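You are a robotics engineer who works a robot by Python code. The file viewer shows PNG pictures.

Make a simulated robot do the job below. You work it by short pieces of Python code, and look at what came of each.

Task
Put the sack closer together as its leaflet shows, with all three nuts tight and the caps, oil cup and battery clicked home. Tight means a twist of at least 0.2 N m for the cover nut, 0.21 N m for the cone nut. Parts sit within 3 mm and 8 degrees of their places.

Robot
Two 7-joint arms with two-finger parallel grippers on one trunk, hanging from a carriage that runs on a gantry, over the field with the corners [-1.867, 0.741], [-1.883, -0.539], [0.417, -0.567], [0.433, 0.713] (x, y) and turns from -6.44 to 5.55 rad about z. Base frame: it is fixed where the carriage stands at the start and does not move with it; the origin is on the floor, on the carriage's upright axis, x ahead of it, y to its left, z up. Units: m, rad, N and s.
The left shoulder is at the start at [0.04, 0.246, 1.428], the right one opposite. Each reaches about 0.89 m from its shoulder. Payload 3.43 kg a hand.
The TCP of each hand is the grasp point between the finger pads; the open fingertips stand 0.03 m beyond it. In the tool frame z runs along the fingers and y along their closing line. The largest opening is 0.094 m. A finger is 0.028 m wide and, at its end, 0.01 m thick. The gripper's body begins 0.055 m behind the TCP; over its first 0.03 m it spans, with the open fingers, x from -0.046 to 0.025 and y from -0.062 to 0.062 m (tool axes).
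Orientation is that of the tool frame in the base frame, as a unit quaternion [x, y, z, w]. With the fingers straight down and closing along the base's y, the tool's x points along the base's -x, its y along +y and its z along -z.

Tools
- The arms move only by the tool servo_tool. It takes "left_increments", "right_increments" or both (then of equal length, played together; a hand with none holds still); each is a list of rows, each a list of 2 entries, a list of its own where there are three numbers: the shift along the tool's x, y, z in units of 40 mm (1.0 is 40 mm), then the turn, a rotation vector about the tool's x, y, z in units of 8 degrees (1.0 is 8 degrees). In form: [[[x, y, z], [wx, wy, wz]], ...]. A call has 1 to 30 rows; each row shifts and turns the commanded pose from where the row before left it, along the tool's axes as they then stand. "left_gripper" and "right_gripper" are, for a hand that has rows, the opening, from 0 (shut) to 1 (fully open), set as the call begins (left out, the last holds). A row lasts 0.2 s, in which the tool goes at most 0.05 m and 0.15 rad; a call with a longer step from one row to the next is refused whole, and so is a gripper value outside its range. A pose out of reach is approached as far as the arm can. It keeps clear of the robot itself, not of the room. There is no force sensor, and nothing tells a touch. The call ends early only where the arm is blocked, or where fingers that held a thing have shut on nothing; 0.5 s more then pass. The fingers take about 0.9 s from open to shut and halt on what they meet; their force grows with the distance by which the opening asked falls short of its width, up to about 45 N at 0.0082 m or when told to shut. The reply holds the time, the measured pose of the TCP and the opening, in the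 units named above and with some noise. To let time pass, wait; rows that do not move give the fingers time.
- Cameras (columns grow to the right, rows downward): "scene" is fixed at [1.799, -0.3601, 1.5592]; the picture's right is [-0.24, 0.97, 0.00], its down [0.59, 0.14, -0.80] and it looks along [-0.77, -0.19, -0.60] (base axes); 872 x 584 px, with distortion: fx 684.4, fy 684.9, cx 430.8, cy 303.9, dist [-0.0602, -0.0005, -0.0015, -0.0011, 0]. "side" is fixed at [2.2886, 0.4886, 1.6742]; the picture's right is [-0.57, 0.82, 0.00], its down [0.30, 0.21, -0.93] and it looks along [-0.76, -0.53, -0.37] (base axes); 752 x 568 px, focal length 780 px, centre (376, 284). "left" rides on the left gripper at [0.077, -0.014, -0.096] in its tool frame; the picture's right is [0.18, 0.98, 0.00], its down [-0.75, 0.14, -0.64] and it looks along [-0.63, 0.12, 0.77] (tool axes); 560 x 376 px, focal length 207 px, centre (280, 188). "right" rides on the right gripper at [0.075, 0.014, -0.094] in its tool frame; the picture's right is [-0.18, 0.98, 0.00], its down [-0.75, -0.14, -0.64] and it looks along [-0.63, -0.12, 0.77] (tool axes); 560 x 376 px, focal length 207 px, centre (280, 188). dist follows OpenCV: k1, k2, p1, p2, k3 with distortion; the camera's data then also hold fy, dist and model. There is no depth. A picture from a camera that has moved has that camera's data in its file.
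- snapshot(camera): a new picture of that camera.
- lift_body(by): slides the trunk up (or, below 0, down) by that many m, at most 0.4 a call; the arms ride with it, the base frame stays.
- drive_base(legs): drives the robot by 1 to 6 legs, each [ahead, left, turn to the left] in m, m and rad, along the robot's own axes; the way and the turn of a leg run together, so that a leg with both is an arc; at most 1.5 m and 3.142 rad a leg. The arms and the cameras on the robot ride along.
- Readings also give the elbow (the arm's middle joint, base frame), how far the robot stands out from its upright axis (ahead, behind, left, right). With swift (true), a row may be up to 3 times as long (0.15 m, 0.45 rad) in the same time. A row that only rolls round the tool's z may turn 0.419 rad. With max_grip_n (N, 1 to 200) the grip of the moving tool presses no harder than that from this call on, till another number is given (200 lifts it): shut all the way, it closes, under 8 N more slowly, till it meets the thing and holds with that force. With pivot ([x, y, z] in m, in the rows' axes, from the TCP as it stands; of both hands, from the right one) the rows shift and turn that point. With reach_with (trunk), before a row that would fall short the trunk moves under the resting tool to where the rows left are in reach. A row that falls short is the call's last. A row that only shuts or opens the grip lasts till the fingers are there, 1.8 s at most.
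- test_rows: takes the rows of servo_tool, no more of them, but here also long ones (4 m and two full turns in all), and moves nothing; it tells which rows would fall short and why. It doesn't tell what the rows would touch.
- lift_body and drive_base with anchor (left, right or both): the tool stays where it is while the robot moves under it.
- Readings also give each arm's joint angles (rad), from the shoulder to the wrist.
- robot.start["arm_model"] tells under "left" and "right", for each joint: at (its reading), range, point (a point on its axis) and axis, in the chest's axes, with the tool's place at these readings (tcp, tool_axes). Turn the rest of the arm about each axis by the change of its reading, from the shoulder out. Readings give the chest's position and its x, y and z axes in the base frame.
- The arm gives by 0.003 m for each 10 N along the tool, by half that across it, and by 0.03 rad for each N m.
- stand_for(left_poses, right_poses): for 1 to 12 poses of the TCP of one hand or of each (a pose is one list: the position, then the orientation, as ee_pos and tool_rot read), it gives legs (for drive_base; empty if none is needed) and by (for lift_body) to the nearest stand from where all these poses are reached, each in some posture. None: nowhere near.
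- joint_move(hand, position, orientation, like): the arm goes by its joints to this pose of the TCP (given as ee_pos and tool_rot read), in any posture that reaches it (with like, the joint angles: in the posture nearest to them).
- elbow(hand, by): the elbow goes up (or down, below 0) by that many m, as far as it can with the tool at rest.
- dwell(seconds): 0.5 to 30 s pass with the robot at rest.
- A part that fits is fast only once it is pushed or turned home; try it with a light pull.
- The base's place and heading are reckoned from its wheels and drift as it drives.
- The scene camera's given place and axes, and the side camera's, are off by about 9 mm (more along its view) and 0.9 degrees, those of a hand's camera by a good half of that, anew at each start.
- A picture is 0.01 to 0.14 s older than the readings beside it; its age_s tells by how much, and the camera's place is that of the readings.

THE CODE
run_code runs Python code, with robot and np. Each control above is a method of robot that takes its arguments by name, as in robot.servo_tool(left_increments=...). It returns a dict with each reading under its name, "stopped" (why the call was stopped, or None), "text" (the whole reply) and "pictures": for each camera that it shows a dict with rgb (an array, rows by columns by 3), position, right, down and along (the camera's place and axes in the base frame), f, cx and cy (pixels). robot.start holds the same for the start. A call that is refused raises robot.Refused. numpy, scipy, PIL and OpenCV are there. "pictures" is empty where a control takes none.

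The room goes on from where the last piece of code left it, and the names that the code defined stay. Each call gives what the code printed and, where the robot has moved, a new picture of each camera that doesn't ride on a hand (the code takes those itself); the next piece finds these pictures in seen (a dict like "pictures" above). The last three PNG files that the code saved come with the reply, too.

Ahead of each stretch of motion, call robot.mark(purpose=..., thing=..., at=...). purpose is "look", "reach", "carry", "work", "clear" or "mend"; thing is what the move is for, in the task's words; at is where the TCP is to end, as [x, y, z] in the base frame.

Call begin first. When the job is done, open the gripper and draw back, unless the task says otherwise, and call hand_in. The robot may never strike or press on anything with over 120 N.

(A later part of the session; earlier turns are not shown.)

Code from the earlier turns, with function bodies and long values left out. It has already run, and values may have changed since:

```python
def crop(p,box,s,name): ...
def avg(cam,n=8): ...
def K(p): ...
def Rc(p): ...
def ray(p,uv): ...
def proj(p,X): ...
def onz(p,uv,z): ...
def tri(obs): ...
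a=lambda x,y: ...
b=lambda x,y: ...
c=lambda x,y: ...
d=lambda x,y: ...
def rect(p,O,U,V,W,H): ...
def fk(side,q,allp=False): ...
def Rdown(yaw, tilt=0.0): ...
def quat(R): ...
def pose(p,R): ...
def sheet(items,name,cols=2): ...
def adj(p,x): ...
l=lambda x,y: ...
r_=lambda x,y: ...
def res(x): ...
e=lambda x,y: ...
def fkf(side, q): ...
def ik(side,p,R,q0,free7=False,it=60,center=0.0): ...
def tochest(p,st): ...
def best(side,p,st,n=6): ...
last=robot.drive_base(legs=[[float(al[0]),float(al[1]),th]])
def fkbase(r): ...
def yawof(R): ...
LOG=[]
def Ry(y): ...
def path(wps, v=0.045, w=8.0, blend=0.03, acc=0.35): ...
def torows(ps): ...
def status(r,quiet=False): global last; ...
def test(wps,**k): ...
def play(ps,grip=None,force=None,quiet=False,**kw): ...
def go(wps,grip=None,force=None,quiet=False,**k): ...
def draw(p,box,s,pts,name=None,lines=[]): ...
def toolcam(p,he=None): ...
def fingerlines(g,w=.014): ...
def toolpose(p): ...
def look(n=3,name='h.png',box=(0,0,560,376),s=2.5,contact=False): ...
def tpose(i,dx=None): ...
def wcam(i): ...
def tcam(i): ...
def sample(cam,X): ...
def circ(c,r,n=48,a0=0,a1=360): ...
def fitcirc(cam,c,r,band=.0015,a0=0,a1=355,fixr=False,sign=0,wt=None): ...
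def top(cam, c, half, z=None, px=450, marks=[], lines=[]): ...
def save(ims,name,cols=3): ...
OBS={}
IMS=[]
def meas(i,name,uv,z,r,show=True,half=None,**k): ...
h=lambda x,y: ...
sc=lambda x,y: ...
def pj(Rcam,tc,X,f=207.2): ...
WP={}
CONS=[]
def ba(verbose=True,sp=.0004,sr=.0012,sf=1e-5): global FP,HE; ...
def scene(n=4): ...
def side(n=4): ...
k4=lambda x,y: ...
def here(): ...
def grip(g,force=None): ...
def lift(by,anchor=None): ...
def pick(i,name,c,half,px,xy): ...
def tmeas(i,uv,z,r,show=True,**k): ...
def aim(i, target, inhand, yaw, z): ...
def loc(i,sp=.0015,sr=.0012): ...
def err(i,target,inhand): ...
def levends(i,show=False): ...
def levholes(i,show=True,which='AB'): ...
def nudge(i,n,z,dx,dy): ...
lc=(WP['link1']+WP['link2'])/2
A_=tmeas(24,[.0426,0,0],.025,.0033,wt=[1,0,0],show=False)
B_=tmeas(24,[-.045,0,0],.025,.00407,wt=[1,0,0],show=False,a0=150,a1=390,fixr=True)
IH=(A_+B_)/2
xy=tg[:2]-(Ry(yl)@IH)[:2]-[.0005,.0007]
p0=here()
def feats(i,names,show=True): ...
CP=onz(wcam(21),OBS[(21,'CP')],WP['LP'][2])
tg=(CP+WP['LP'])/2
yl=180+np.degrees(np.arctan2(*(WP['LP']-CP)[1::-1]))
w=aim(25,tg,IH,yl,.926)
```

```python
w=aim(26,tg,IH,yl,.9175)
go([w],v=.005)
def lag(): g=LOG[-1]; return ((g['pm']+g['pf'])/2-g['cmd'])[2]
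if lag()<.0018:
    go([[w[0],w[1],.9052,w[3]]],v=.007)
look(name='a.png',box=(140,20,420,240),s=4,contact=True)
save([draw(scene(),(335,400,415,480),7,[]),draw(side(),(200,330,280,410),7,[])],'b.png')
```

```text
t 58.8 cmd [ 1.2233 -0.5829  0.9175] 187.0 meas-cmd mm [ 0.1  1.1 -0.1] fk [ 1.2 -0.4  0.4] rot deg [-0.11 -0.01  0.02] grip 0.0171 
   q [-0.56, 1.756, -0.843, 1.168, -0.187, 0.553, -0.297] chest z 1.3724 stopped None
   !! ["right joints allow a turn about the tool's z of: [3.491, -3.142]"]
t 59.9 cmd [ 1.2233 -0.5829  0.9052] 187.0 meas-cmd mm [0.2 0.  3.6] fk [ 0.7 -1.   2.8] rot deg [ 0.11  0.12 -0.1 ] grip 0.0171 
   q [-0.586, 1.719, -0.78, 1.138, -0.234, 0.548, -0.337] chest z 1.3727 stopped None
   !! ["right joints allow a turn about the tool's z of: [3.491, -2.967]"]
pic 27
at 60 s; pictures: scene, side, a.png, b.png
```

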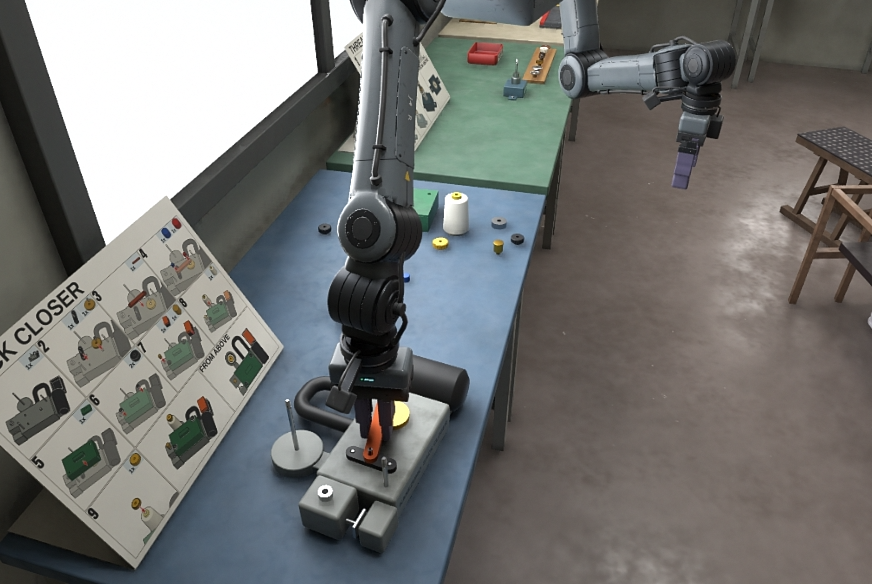

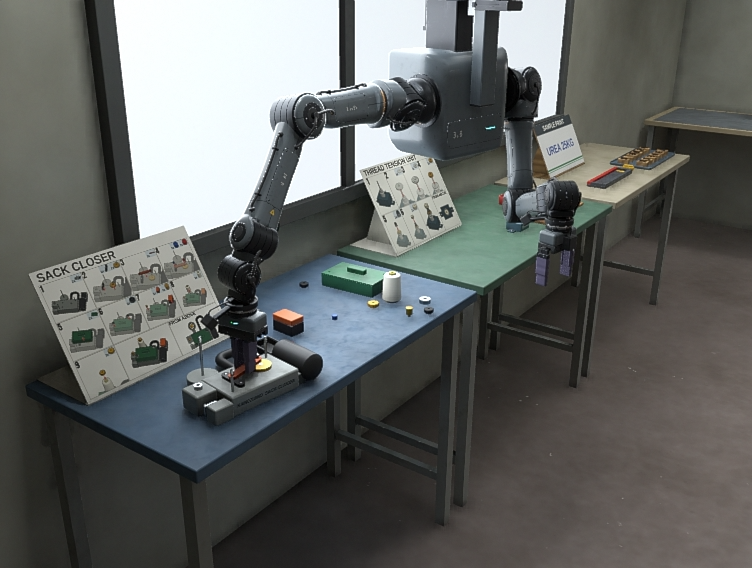

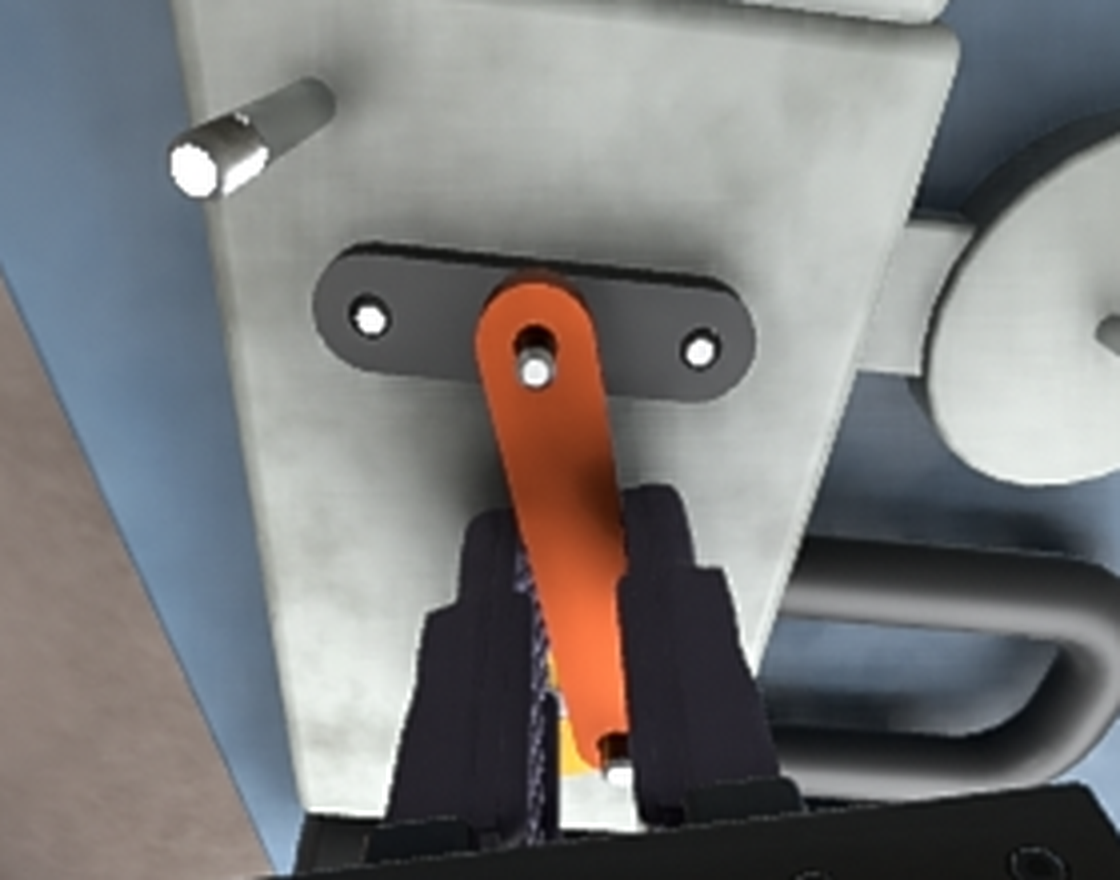

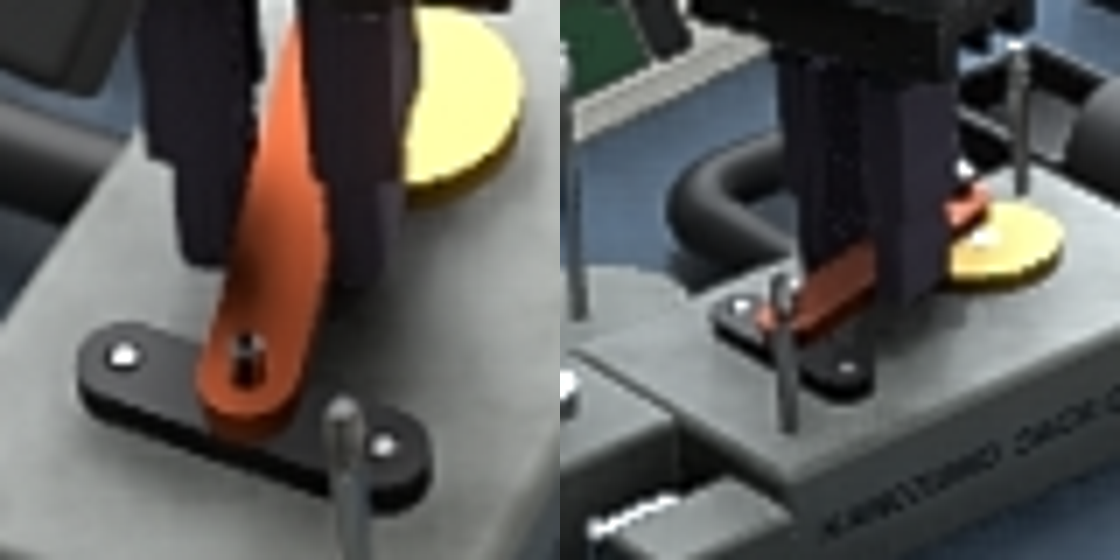

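```python
feats(27,['LA','LB','plate','studB'],False);meas(27,'LP2',WP['LP'],.893,.0021,sign=-1,band=.001,show=False);loc(27);err(27,tg,IH)
robot.mark(purpose='clear',thing='link',at=[1.17,-.595,.972])
p0=here()
play(np.array([[p0[0],p0[1],.9072,p0[3]]]*4),grip=.34)
go([[p0[0],p0[1],.968,p0[3]],[1.17,-.595,.972,187]],blend=.02)
look(name='a.png')
robot.mark(purpose='reach',thing='blue cap',at=[.803,-.663,.851])
go([[.93,-.64,.96,187],[.8028,-.6635,.915,187],[.8028,-.6635,.875,187]],grip=.38)
look(name='b.png')
```

```text
27 LA [ 1.2692 -0.5519  0.8753] r 2.09 e 0.05
27 LB [ 1.2606 -0.6045  0.8753] r 2.08 e 0.04
27 plate [ 1.2465 -0.6932  0.8373] r 35.61 e 0.10
27 studB [ 1.2974 -0.5486  0.9206] r 2.13 e 0.05
27 LP2 [ 1.2657 -0.5783  0.893 ] r 1.85 e 0.04
loc 27 [-0.08 -0.05 -0.21  0.03 -0.32  0.16] [('LA', 0.24), ('LB', 0.06), ('plate', 0.08), ('studB', 0.13)]
in-hand point at [ 1.2223 -0.5834  0.8832] off target mm [0.26 0.49] yaw 186.85
t 60.7 cmd [ 1.2233 -0.5829  0.9072] 187.0 meas-cmd mm [1.6 0.1 0.7] fk [2.2 0.5 0.6] rot deg [ 0.11  0.12 -0.21] grip 0.0324 
   q [-0.588, 1.716, -0.771, 1.133, -0.241, 0.548, -0.344] chest z 1.3724 stopped None
   !! ["right joints allow a turn about the tool's z of: [3.491, -2.967]"]
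t 62.1 cmd [ 1.17  -0.595  0.972] 187.0 meas-cmd mm [ 0.5 -1.1  2.7] fk [ 0.3 -0.8  2.1] rot deg [-0.11 -0.01 -0.12] grip 0.0324 
   q [-0.393, 2.014, -1.197, 1.543, 0.058, 0.435, -0.14] chest z 1.3725 stopped None
   !! ["right joints allow a turn about the tool's z of: [3.491, -3.316]"]
pic 28
t 65.0 cmd [ 0.8028 -0.6635  0.875 ] 187.0 meas-cmd mm [-1.3  0.6  0.1] fk [0.1 1.1 0.5] rot deg [ 0.    0.   -0.12] grip 0.0361 
   q [-0.372, 1.634, -1.504, 2.274, 0.375, -0.609, -0.539] chest z 1.3737 stopped None
   !! ["right joints allow a turn about the tool's z of: [3.491, -2.443]"]
pic 29
at 65 s; pictures: scene, side, a.png, b.png
```

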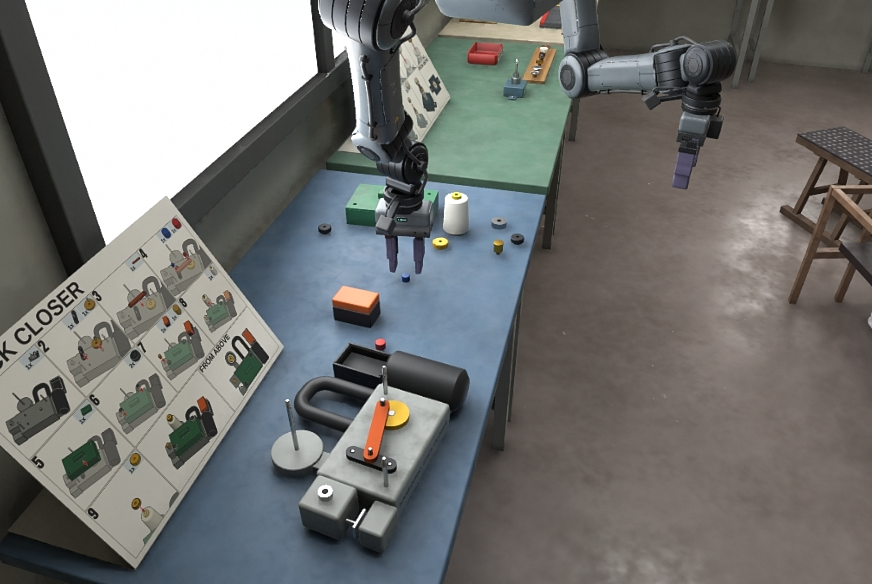

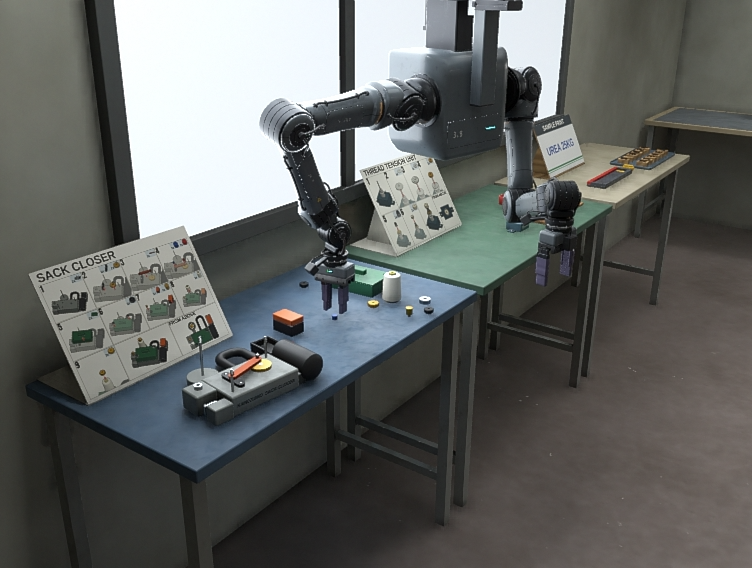

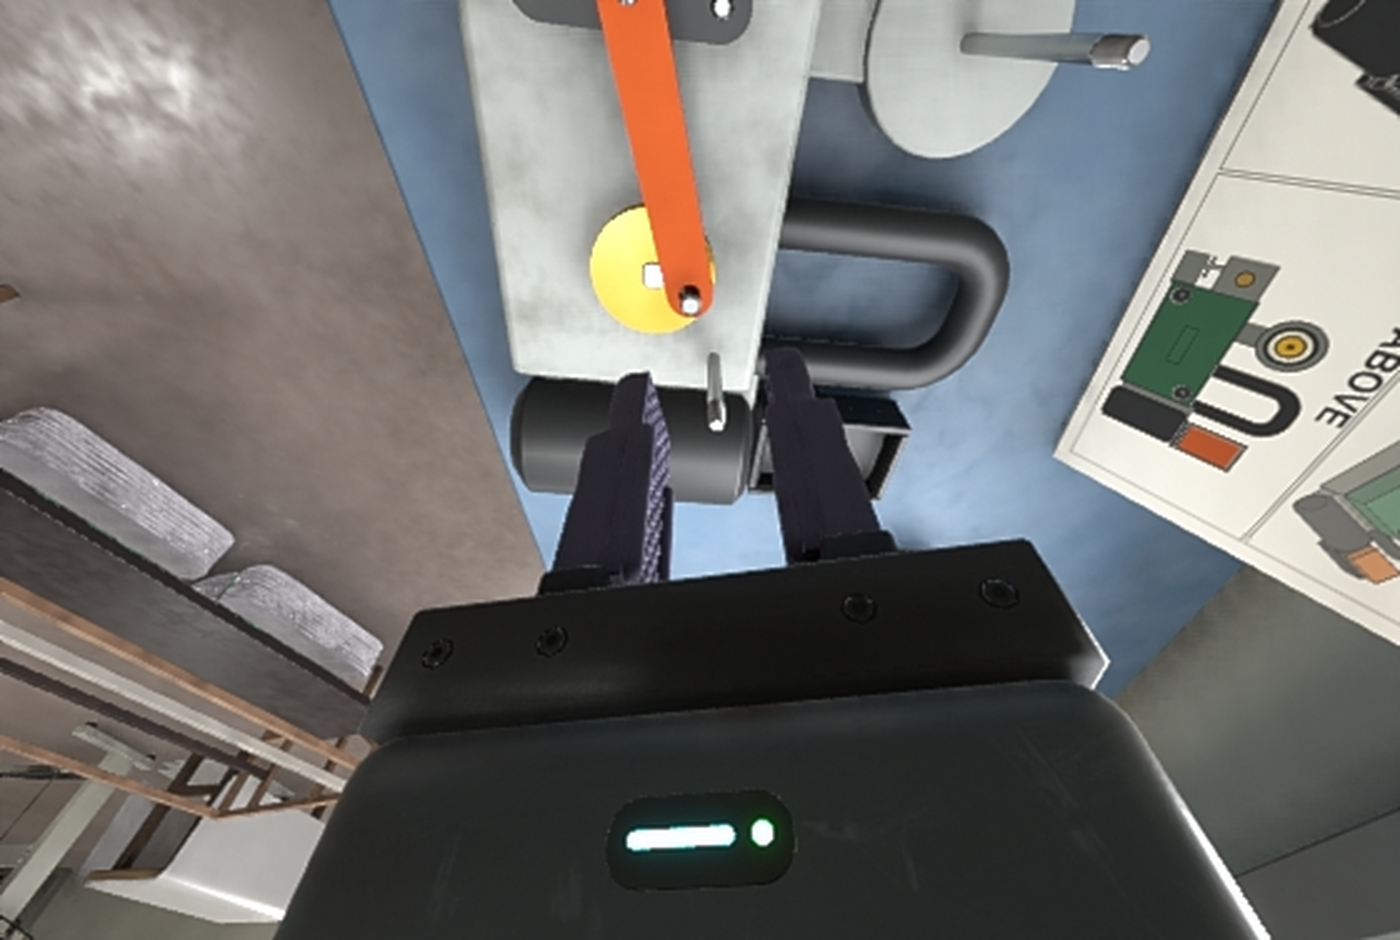

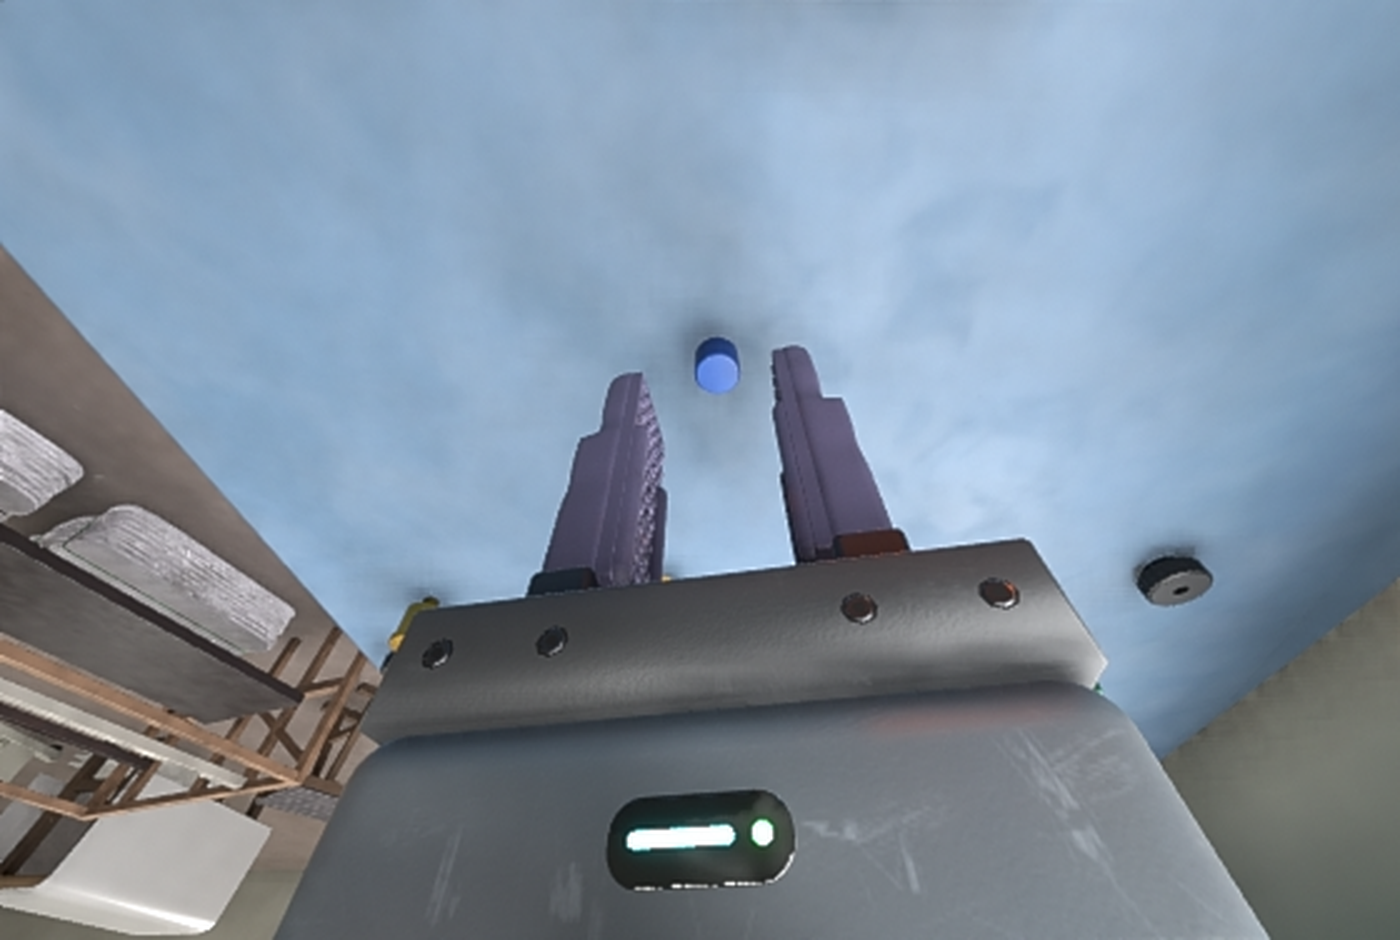

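```python
meas(29,'blue',h(718,372),.830,.0066,wt=[-1,-1,-1],band=.001,a0=-100,a1=110)
meas(29,'nutL',h(1181,591),.831,.0028,sign=1)
meas(28,'CP2',h(691,305),.893,.003,sign=-1,band=.001);feats(28,['studA']);meas(28,'spin',WP['plate'],.932,.0022,sign=-1,band=.001)
meas(28,'plate',WP['plate'],WP['plate'][2],.0355,band=.002,sign=-1,a0=150,a1=290,fixr=True)
meas(28,'disc',WP['shaft'],.8757,.024,wt=[0,0,1],a0=40,a1=210);meas(28,None,CP,.883,.009,wt=[0,1,0],a0=100,a1=270)
ba(['blue','nutL','nutR','studA','spin','disc','LA','LP','levA','link1'],sp=.0006)
CP=onz(wcam(28),OBS[(28,'CP2')],.8932);LP=onz(wcam(27),OBS[(27,'LP2')],.8932);print(CP,LP)
meas(28,None,CP,.883,.009,wt=[0,1,0],a0=100,a1=270,show=False)
bc=onz(wcam(29),OBS[(29,'blue')],.830)
meas(29,None,bc,.819,.0075,a0=-80,a1=95,sign=1)
meas(22,None,WP['link2'],.819,.009,a0=-20,a1=110,sign=1,fixr=True);meas(22,None,WP['link2'],.8255,.009,a0=-40,a1=130,wt=[-1,0,0])
save(IMS,'a.png',5);IMS.clear()
```

```text
29 blue [ 0.8034 -0.6645  0.83  ] r 6.58 e 0.05
29 nutL [ 0.6747 -0.876   0.831 ] r 2.95 e 0.13
28 CP2 [ 1.1792 -0.5886  0.893 ] r 2.88 e 0.09
28 studA [ 1.1442 -0.5962  0.9205] r 2.43 e 0.18
28 spin [ 1.2468 -0.6933  0.932 ] r 2.08 e 0.05
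28 plate [ 1.2468 -0.6927  0.8373] r 35.50 e 0.10
28 disc [ 1.185  -0.574   0.8757] r 22.95 e 0.10
28 None [ 1.1791 -0.5883  0.883 ] r 8.77 e 0.05
cost 56.0 dof 196 HE [ -4.94  -1.64 -13.28  -5.1    1.17   0.46] sd [0.16 0.35 0.55 1.44 0.97 0.72] finger [13.82  0.44 29.94] f 0.0 0.0
  levA [ 0.807  -0.5421  0.8261] [0.49 0.32 1.12] [(1, 0.1), (2, 0.1)]
  blue [ 0.8029 -0.6646  0.8298] [0.53 0.62 1.12] [(2, 0.06), (3, 0.16), (29, 0.14)]
  nutL [ 0.6766 -0.874   0.832 ] [1.68 2.36 1.52] [(2, 0.12), (3, 0.13), (29, 0.16)]
  nutR [ 0.6235 -0.4824  0.8313] [1.55 0.57 1.22] [(1, 0.27), (4, 0.08), (5, 0.03), (8, 0.07), (15, 0.08)]
  studA [ 1.144  -0.5963  0.9205] [0.38 0.3  0.66] [(9, 0.04), (10, 0.24), (11, 0.07), (21, 0.14), (28, 0.03)]
  LA [ 1.2695 -0.5522  0.8763] [0.26 0.27 0.72] [(14, 0.25), (18, 0.21), (19, 0.16), (25, 0.11), (26, 0.09), (27, 0.11)]
  link1 [ 0.7769 -0.8842  0.8258] [0.72 0.94 1.  ] [(4, 0.2), (5, 0.11), (22, 0.04)]
  LP [ 1.2655 -0.5786  0.8935] [0.32 0.42 0.96] [(14, 0.33), (18, 0.29), (19, 0.28), (21, 0.38)]
  disc [ 1.1854 -0.5743  0.8774] [0.37 0.32 1.14] [(21, 0.02), (28, 0.02)]
  spin [ 1.2466 -0.6928  0.9328] [0.31 0.54 0.71] [(25, 0.16), (26, 0.06), (28, 0.11)]
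[ 1.1791 -0.5887  0.8932] [ 1.2657 -0.5783  0.8932]
28 None [ 1.1789 -0.5885  0.883 ] r 8.77 e 0.04
29 None [ 0.8029 -0.6645  0.819 ] r 7.34 e 0.05
22 None [ 0.8384 -0.8217  0.819 ] r 9.00 e 0.05
22 None [ 0.8384 -0.8218  0.8255] r 9.01 e 0.05
at 65 s; pictures: a.png
```

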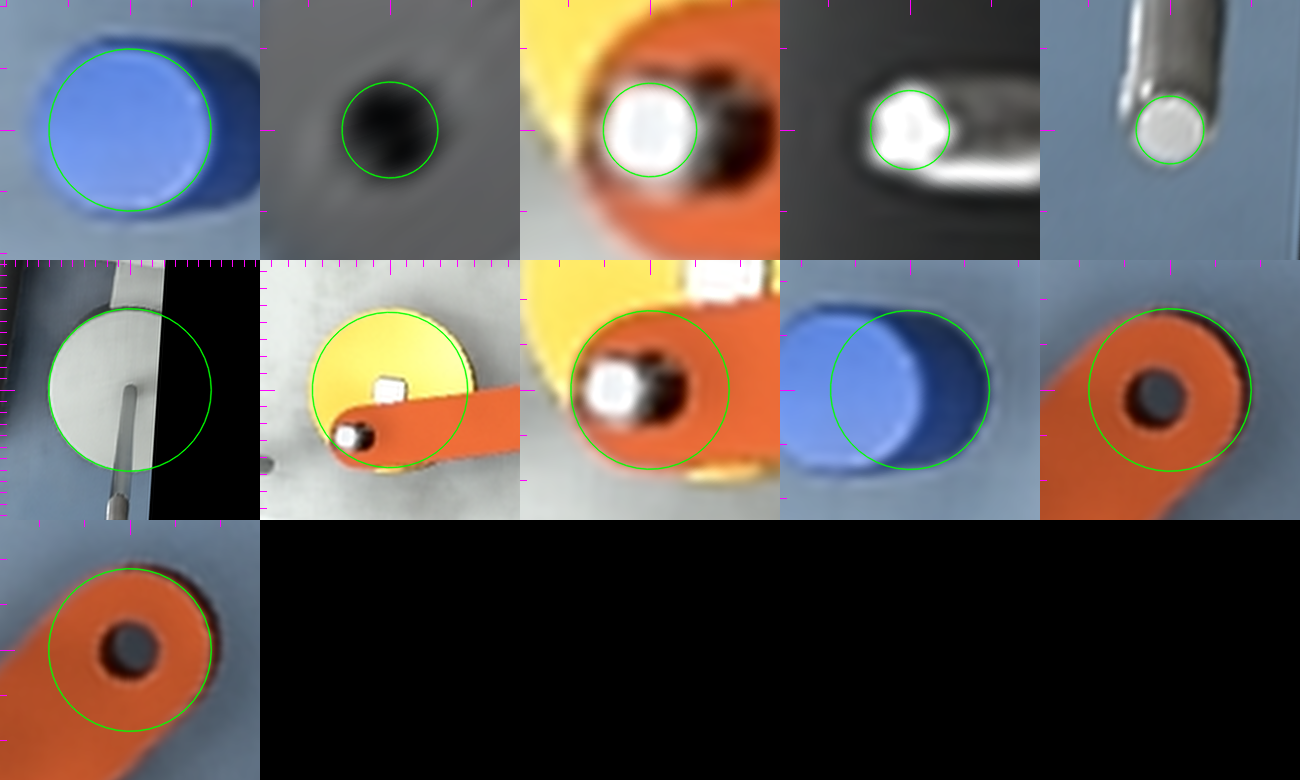

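```python
ZT=.819
for k in [(28,'disc'),(21,'disc')]: del OBS[k]
w=aim(29,WP['blue'],np.array([0,0,.021]),187,.8508)
go([w],v=.02)
look(name=None)
zt=tpose(30)[0][2]-.830
A_=tmeas(30,[0,0,0],zt,.0066,wt=[-1,-1,-1],band=.0015,a0=-100,a1=100,show=False)
assert np.linalg.norm(A_[:2])<.002
grip(0,force=45)
look(name='a.png',box=(200,90,380,230),s=5)
IH=tmeas(31,[0,0,0],zt,.0066,wt=[-1,-1,-1],band=.0015,a0=-100,a1=100,show=False)
assert .011<last['right_grip_width']<.016
xy=LP[:2]-(Ry(187)@IH)[:2]-[.0005,-.0005]
robot.mark(purpose='carry',thing='blue cap',at=[float(xy[0]),float(xy[1]),.915])
p0=here()
go([[p0[0],p0[1],.905,187],[.93,-.635,.96,187],[1.08,-.605,.972,187],[*xy,.972,187],[*xy,.945,187]],blend=.035)
look(name='b.png',box=(140,20,420,240),s=4)
```

```text
t 66.0 cmd [ 0.8036 -0.665   0.8508] 187.1 meas-cmd mm [1.  1.4 0.4] fk [1.3 0.3 0.8] rot deg [ 0.    0.   -0.24] grip 0.0361 
   q [-0.361, 1.573, -1.489, 2.199, 0.339, -0.6, -0.518] chest z 1.3737 stopped None
   !! ["right joints allow a turn about the tool's z of: [3.491, -2.443]"]
pic 30
30 in hand [-1.33  0.58 21.17] r 6.67 e 0.09
t 66.9 cmd [ 0.8036 -0.665   0.8508] 187.1 meas-cmd mm [1.1 1.3 0.3] fk [1.3 0.3 0.8] rot deg [-0.01  0.11 -0.24] grip 0.0136 
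   q [-0.361, 1.573, -1.489, 2.199, 0.339, -0.6, -0.518] chest z 1.3737 stopped None
   !! ["right joints allow a turn about the tool's z of: [3.491, -2.443]"]
pic 31
31 in hand [-1.71  0.05 21.17] r 6.47 e 0.10
t 70.4 cmd [ 1.2669 -0.5775  0.945 ] 187.0 meas-cmd mm [-0.   0.8  1.5] fk [0.1 0.7 1.5] rot deg [-0.01  0.11 -0.23] grip 0.0136 
   q [-0.745, 1.744, -0.627, 0.979, -0.25, 0.703, -0.342] chest z 1.372 stopped None
   !! ["right joints allow a turn about the tool's z of: [3.84, -3.142]"]
pic 32
at 70 s; pictures: scene, side, a.png, b.png
```

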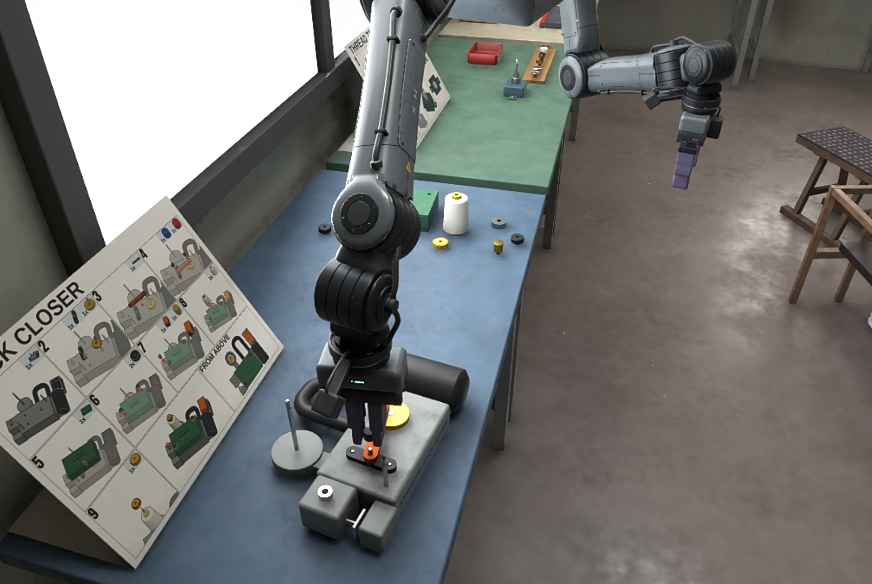

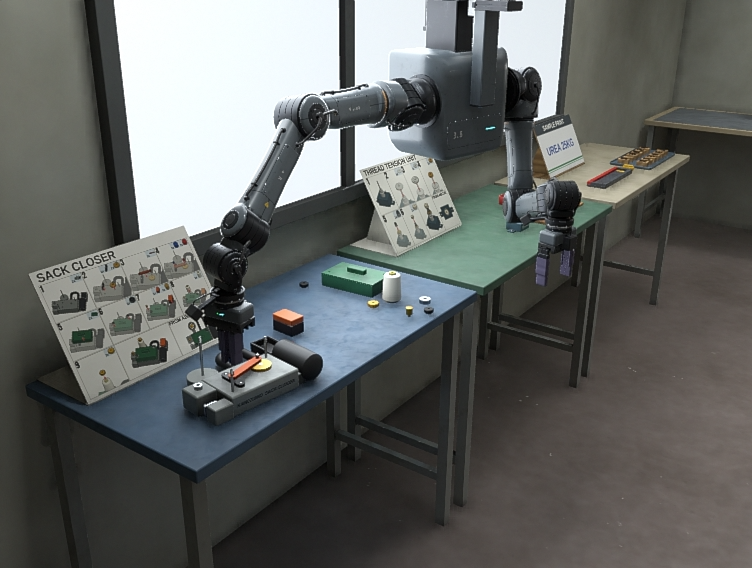

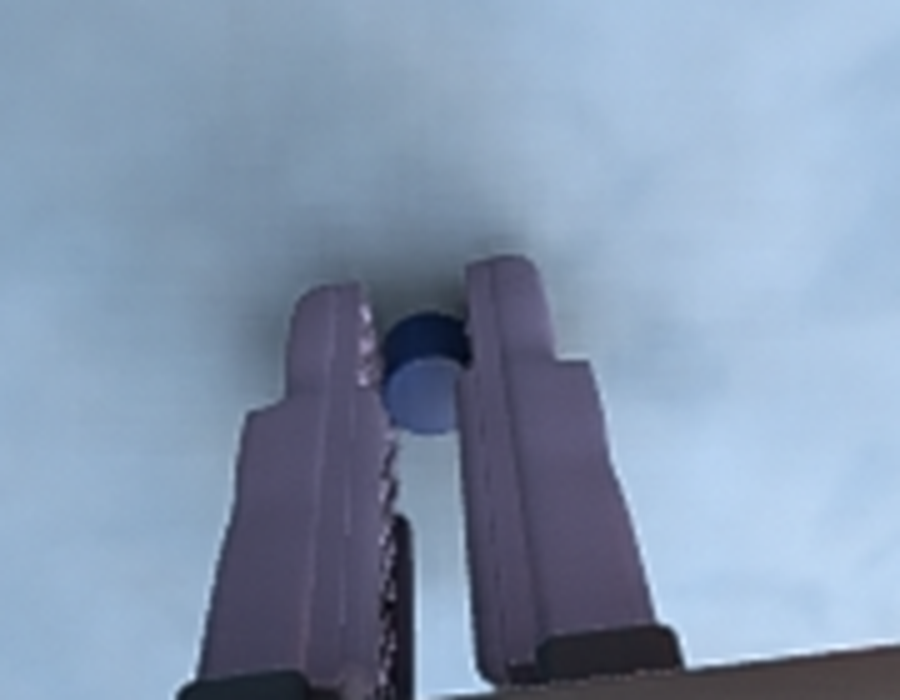

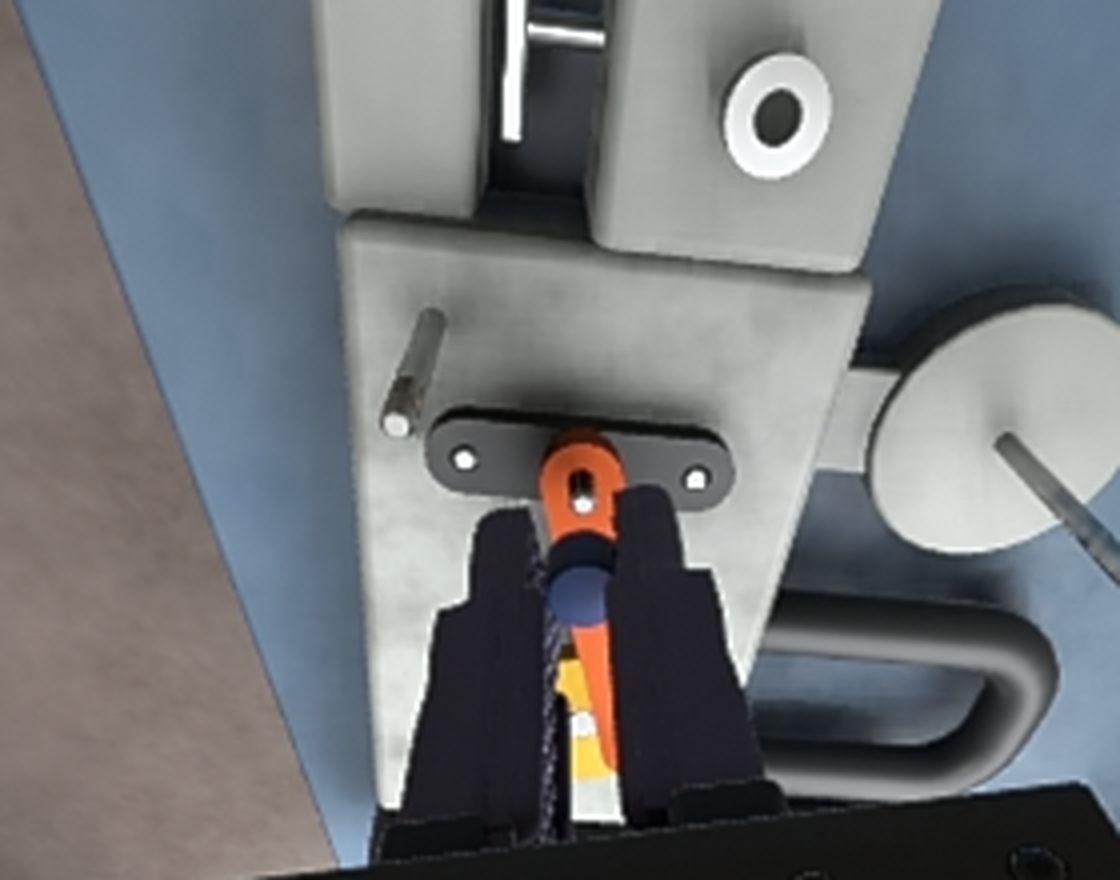

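```python
feats(32,['LA','LB','plate','studB','sock'],False);meas(32,'LP2',LP,.8932,.002,sign=-1,band=.001)
t1=tmeas(32,IH,zt,.0066,wt=[-1,-1,-1],band=.001,a0=-90,a1=50,fixr=True);t2=tmeas(32,IH,zt+.011,.00735,wt=[1,0,0],band=.001,a0=-50,a1=50,fixr=True);t3=tmeas(32,IH,zt+.0007,.00735,band=.001,a0=150,a1=200,fixr=True,wt=[1,0,-1])
CONS.append(lambda D_:(D_['LP2'][2]-D_['LP'][2])/.0001)
ba(['LP2','sock','studB','LA'],sp=.0006)
IH=np.array([(t1[0]+t2[0])/2,-.0002,zt+.011]);LP=WP['LP2'];err(32,LP,IH)
w=aim(32,LP,IH,187,.9275);go([w],v=.015)
look(name='a.png',box=(140,20,420,240),s=4)
feats(33,['LA','LB','plate','studB','sock']);loc(33);err(33,LP,IH)
save(IMS,'b.png',5);IMS.clear()
```

```text
32 LA [ 1.2698 -0.5513  0.8753] r 2.05 e 0.07
32 LB [ 1.2613 -0.604   0.8753] r 2.11 e 0.09
32 plate [ 1.2474 -0.6925  0.8376] r 35.37 e 0.14
32 studB [ 1.2982 -0.5481  0.9206] r 1.96 e 0.05
32 sock [ 1.3308 -0.6151  0.8775] r 4.18 e 0.05
32 LP2 [ 1.2665 -0.5777  0.8932] r 1.79 e 0.05
32 in hand [-2.07 -0.16 21.17] r 6.60 e 0.09
32 in hand [-1.85  0.03 32.17] r 7.35 e 0.05
32 in hand [-2.28 -0.63 21.87] r 7.35 e 0.09
cost 57.6 dof 207 HE [ -4.95  -1.65 -13.34  -5.23   1.3    0.39] sd [0.16 0.35 0.55 1.42 0.96 0.72] finger [13.83  0.46 29.94] f 0.0 0.0
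  sock [ 1.3302 -0.6155  0.8775] [0.35 0.36 0.72] [(9, 0.12), (10, 0.13), (11, 0.41), (12, 0.06), (13, 0.1), (14, 0.23), (18, 0.42), (19, 0.29), (32, 0.1)]
  studB [ 1.2974 -0.5486  0.9205] [0.28 0.26 0.62] [(10, 0.22), (11, 0.14), (14, 0.51), (19, 0.08), (25, 0.04), (26, 0.03), (27, 0.04), (32, 0.06)]
  LA [ 1.2696 -0.5521  0.8762] [0.25 0.25 0.7 ] [(14, 0.22), (18, 0.21), (19, 0.17), (25, 0.13), (26, 0.07), (27, 0.1), (32, 0.18)]
  LP2 [ 1.2659 -0.5783  0.8934] [0.4  0.28 0.92] [(27, 0.02), (32, 0.03)]
in-hand point at [ 1.2643 -0.5776  0.9136] off target mm [-1.57  0.63] yaw 186.74
t 71.4 cmd [ 1.2685 -0.5782  0.9275] 187.3 meas-cmd mm [1.7 0.5 0.5] fk [1.4 0.3 0.8] rot deg [-0.11 -0.01  0.08] grip 0.0136 
   q [-1.086, 1.707, -0.281, 0.902, -0.267, 0.714, -0.375] chest z 1.372 stopped None
   !! ["right joints allow a turn about the tool's z of: [3.491, -2.793]"]
pic 33
33 LA [ 1.2693 -0.551   0.8753] r 2.02 e 0.05
33 LB [ 1.261  -0.6036  0.8753] r 2.34 e 0.09
33 plate [ 1.2475 -0.6922  0.8375] r 35.44 e 0.10
33 studB [ 1.298  -0.5476  0.9205] r 1.93 e 0.05
33 sock [ 1.3307 -0.6143  0.8775] r 4.13 e 0.05
loc 33 [-0.48 -0.95  0.06  0.08 -0.07 -1.44] [('LA', 0.31), ('LB', 0.05), ('plate', 0.31), ('studB', 0.1), ('sock', 0.25)]
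in-hand point at [ 1.267  -0.579   0.8958] off target mm [ 1.11 -0.7 ] yaw 187.25
at 71 s; pictures: scene, side, a.png, b.png
```

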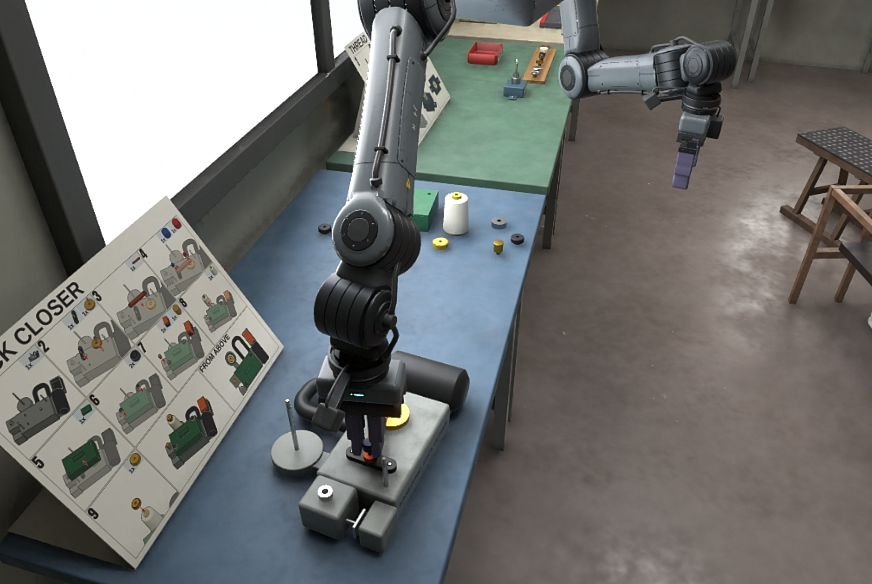

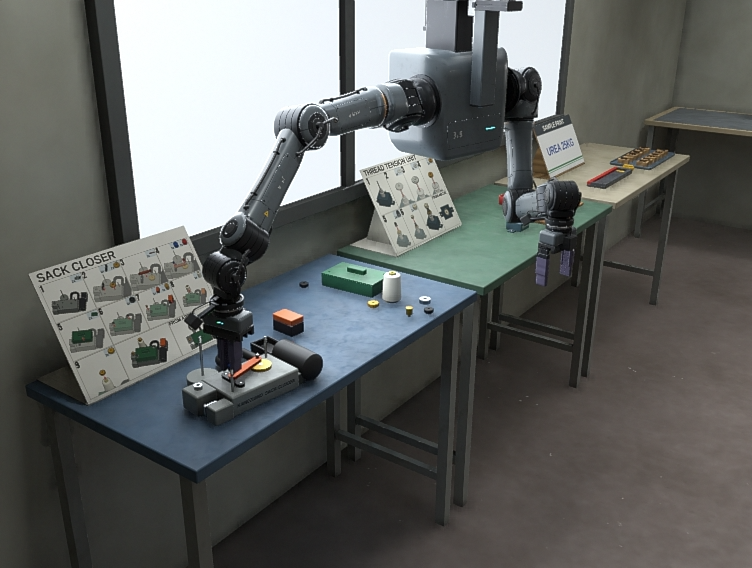

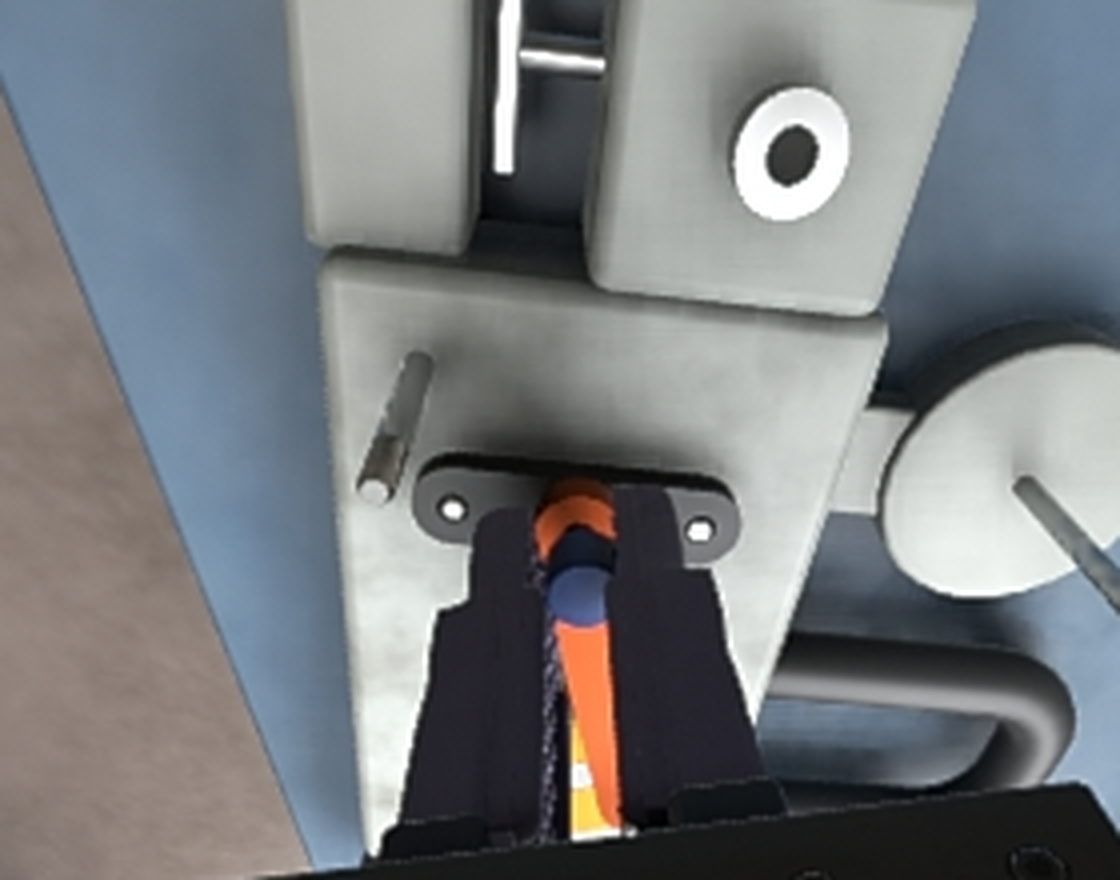

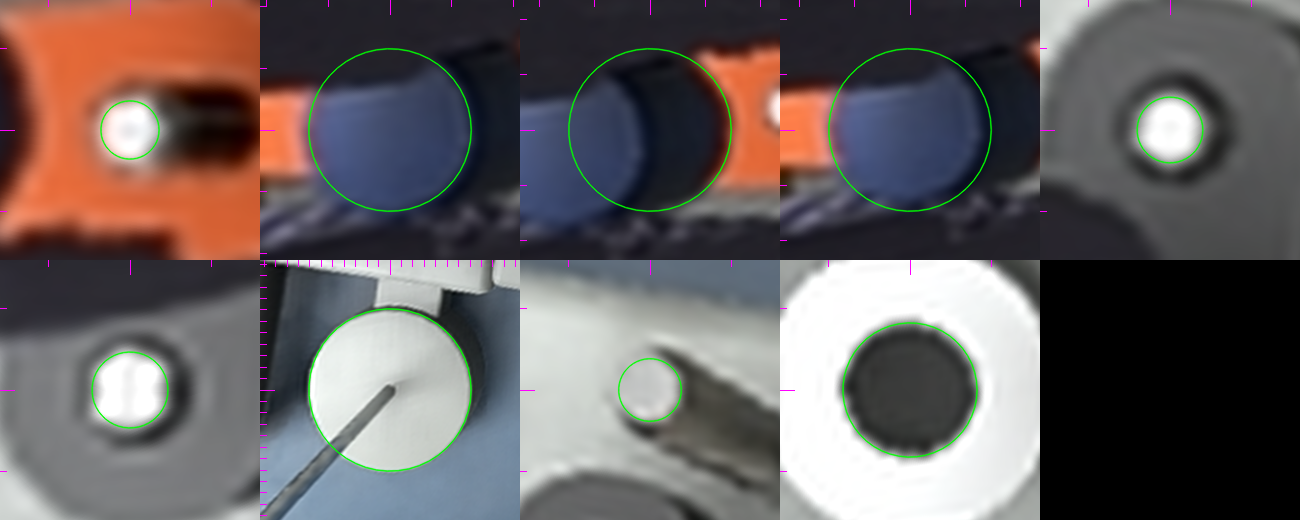

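```python
print(last['right_elbow'])
r=robot.elbow(hand='right',by=-.035);status(r);print(last['right_elbow'])
look(name=None)
feats(34,['LA','LB','plate','studB','sock'],False);loc(34);err(34,LP,IH)
```

```text
[1.006, -0.5874, 1.365]
t 71.9 cmd [ 1.2685 -0.5782  0.9275] 187.3 meas-cmd mm [1.8 0.6 0.7] fk [1.5 0.2 0.9] rot deg [-0.11 -0.01  0.08] grip 0.0136 
   q [-1.084, 1.707, -0.283, 0.902, -0.267, 0.714, -0.375] chest z 1.372 stopped None
   !! ['right hand out of reach, approached as far as the arm can: row 1']
[1.006, -0.5874, 1.365]
pic 34
34 LA [ 1.2688 -0.5513  0.8753] r 2.05 e 0.04
34 LB [ 1.2601 -0.6041  0.8753] r 2.22 e 0.04
34 plate [ 1.2463 -0.6926  0.8375] r 35.44 e 0.12
34 studB [ 1.2974 -0.5481  0.9205] r 1.86 e 0.05
34 sock [ 1.3299 -0.6151  0.8775] r 4.13 e 0.04
loc 34 [ 0.18 -0.5  -0.1   0.19 -0.42  0.56] [('LA', 0.19), ('LB', 0.15), ('plate', 0.05), ('studB', 0.26), ('sock', 0.08)]
in-hand point at [ 1.2677 -0.5785  0.8957] off target mm [ 1.85 -0.27] yaw 187.36
at 72 s; pictures: scene, side
```

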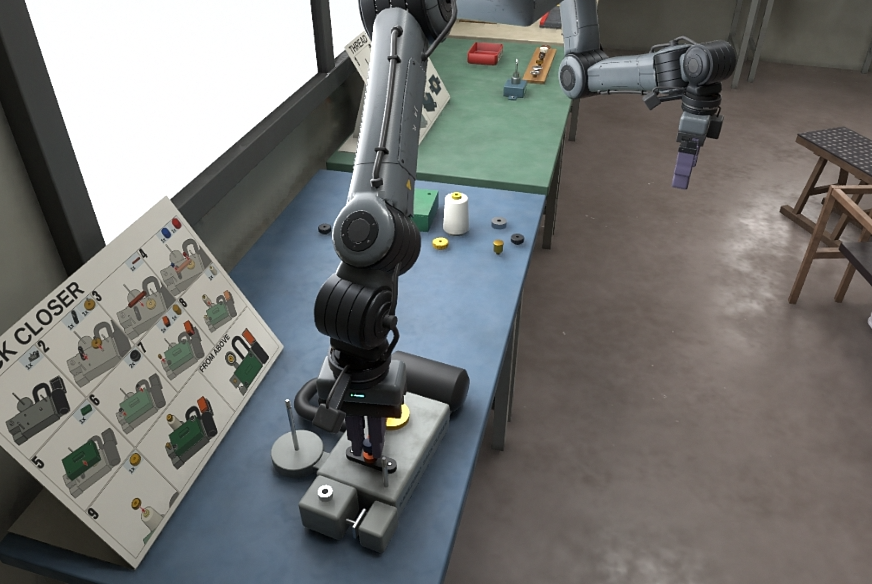

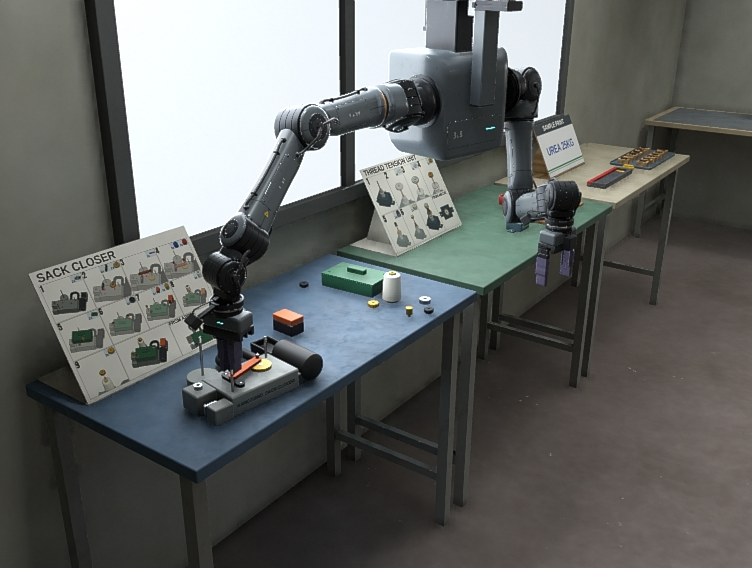

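```python
w=aim(34,LP,IH,187.2,.928)
go([w],v=.005)
lift(-.03,'right')
look(name=None)
feats(35,['LA','LB','plate','studB','sock'],False);loc(35);err(35,LP,IH)
```

```text
t 72.6 cmd [ 1.2666 -0.5779  0.928 ] 187.1 meas-cmd mm [ 0.5 -0.6  2.1] fk [0.6 0.8 1. ] rot deg [0.   0.   0.23] grip 0.0136 
   q [-1.011, 1.705, -0.34, 0.92, -0.283, 0.703, -0.387] chest z 1.372 stopped None
   !! ["right joints allow a turn about the tool's z of: [3.665, -2.793]"]
t 74.1 cmd [ 1.2666 -0.5779  0.928 ] 187.1 meas-cmd mm [ 0.5 -0.6  2.2] fk [2.2 1.5 2.6] rot deg [-0.11 -0.01  0.23] grip 0.0136 
   q [-0.579, 1.754, -0.75, 0.998, -0.305, 0.705, -0.394] chest z 1.3434 stopped None
pic 35
35 LA [ 1.2688 -0.5509  0.8753] r 2.05 e 0.05
35 LB [ 1.2603 -0.604   0.8753] r 2.26 e 0.05
35 plate [ 1.2464 -0.6931  0.8375] r 35.54 e 0.12
35 studB [ 1.2973 -0.5477  0.9205] r 1.94 e 0.05
35 sock [ 1.3303 -0.6152  0.8775] r 4.17 e 0.04
loc 35 [-0.33 -0.65 -1.02  0.21  0.05  0.1 ] [('LA', 0.24), ('LB', 0.09), ('plate', 0.13), ('studB', 0.01), ('sock', 0.12)]
in-hand point at [ 1.2658 -0.5782  0.8972] off target mm [-0.13  0.09] yaw 187.34
at 74 s; pictures: scene, side
```

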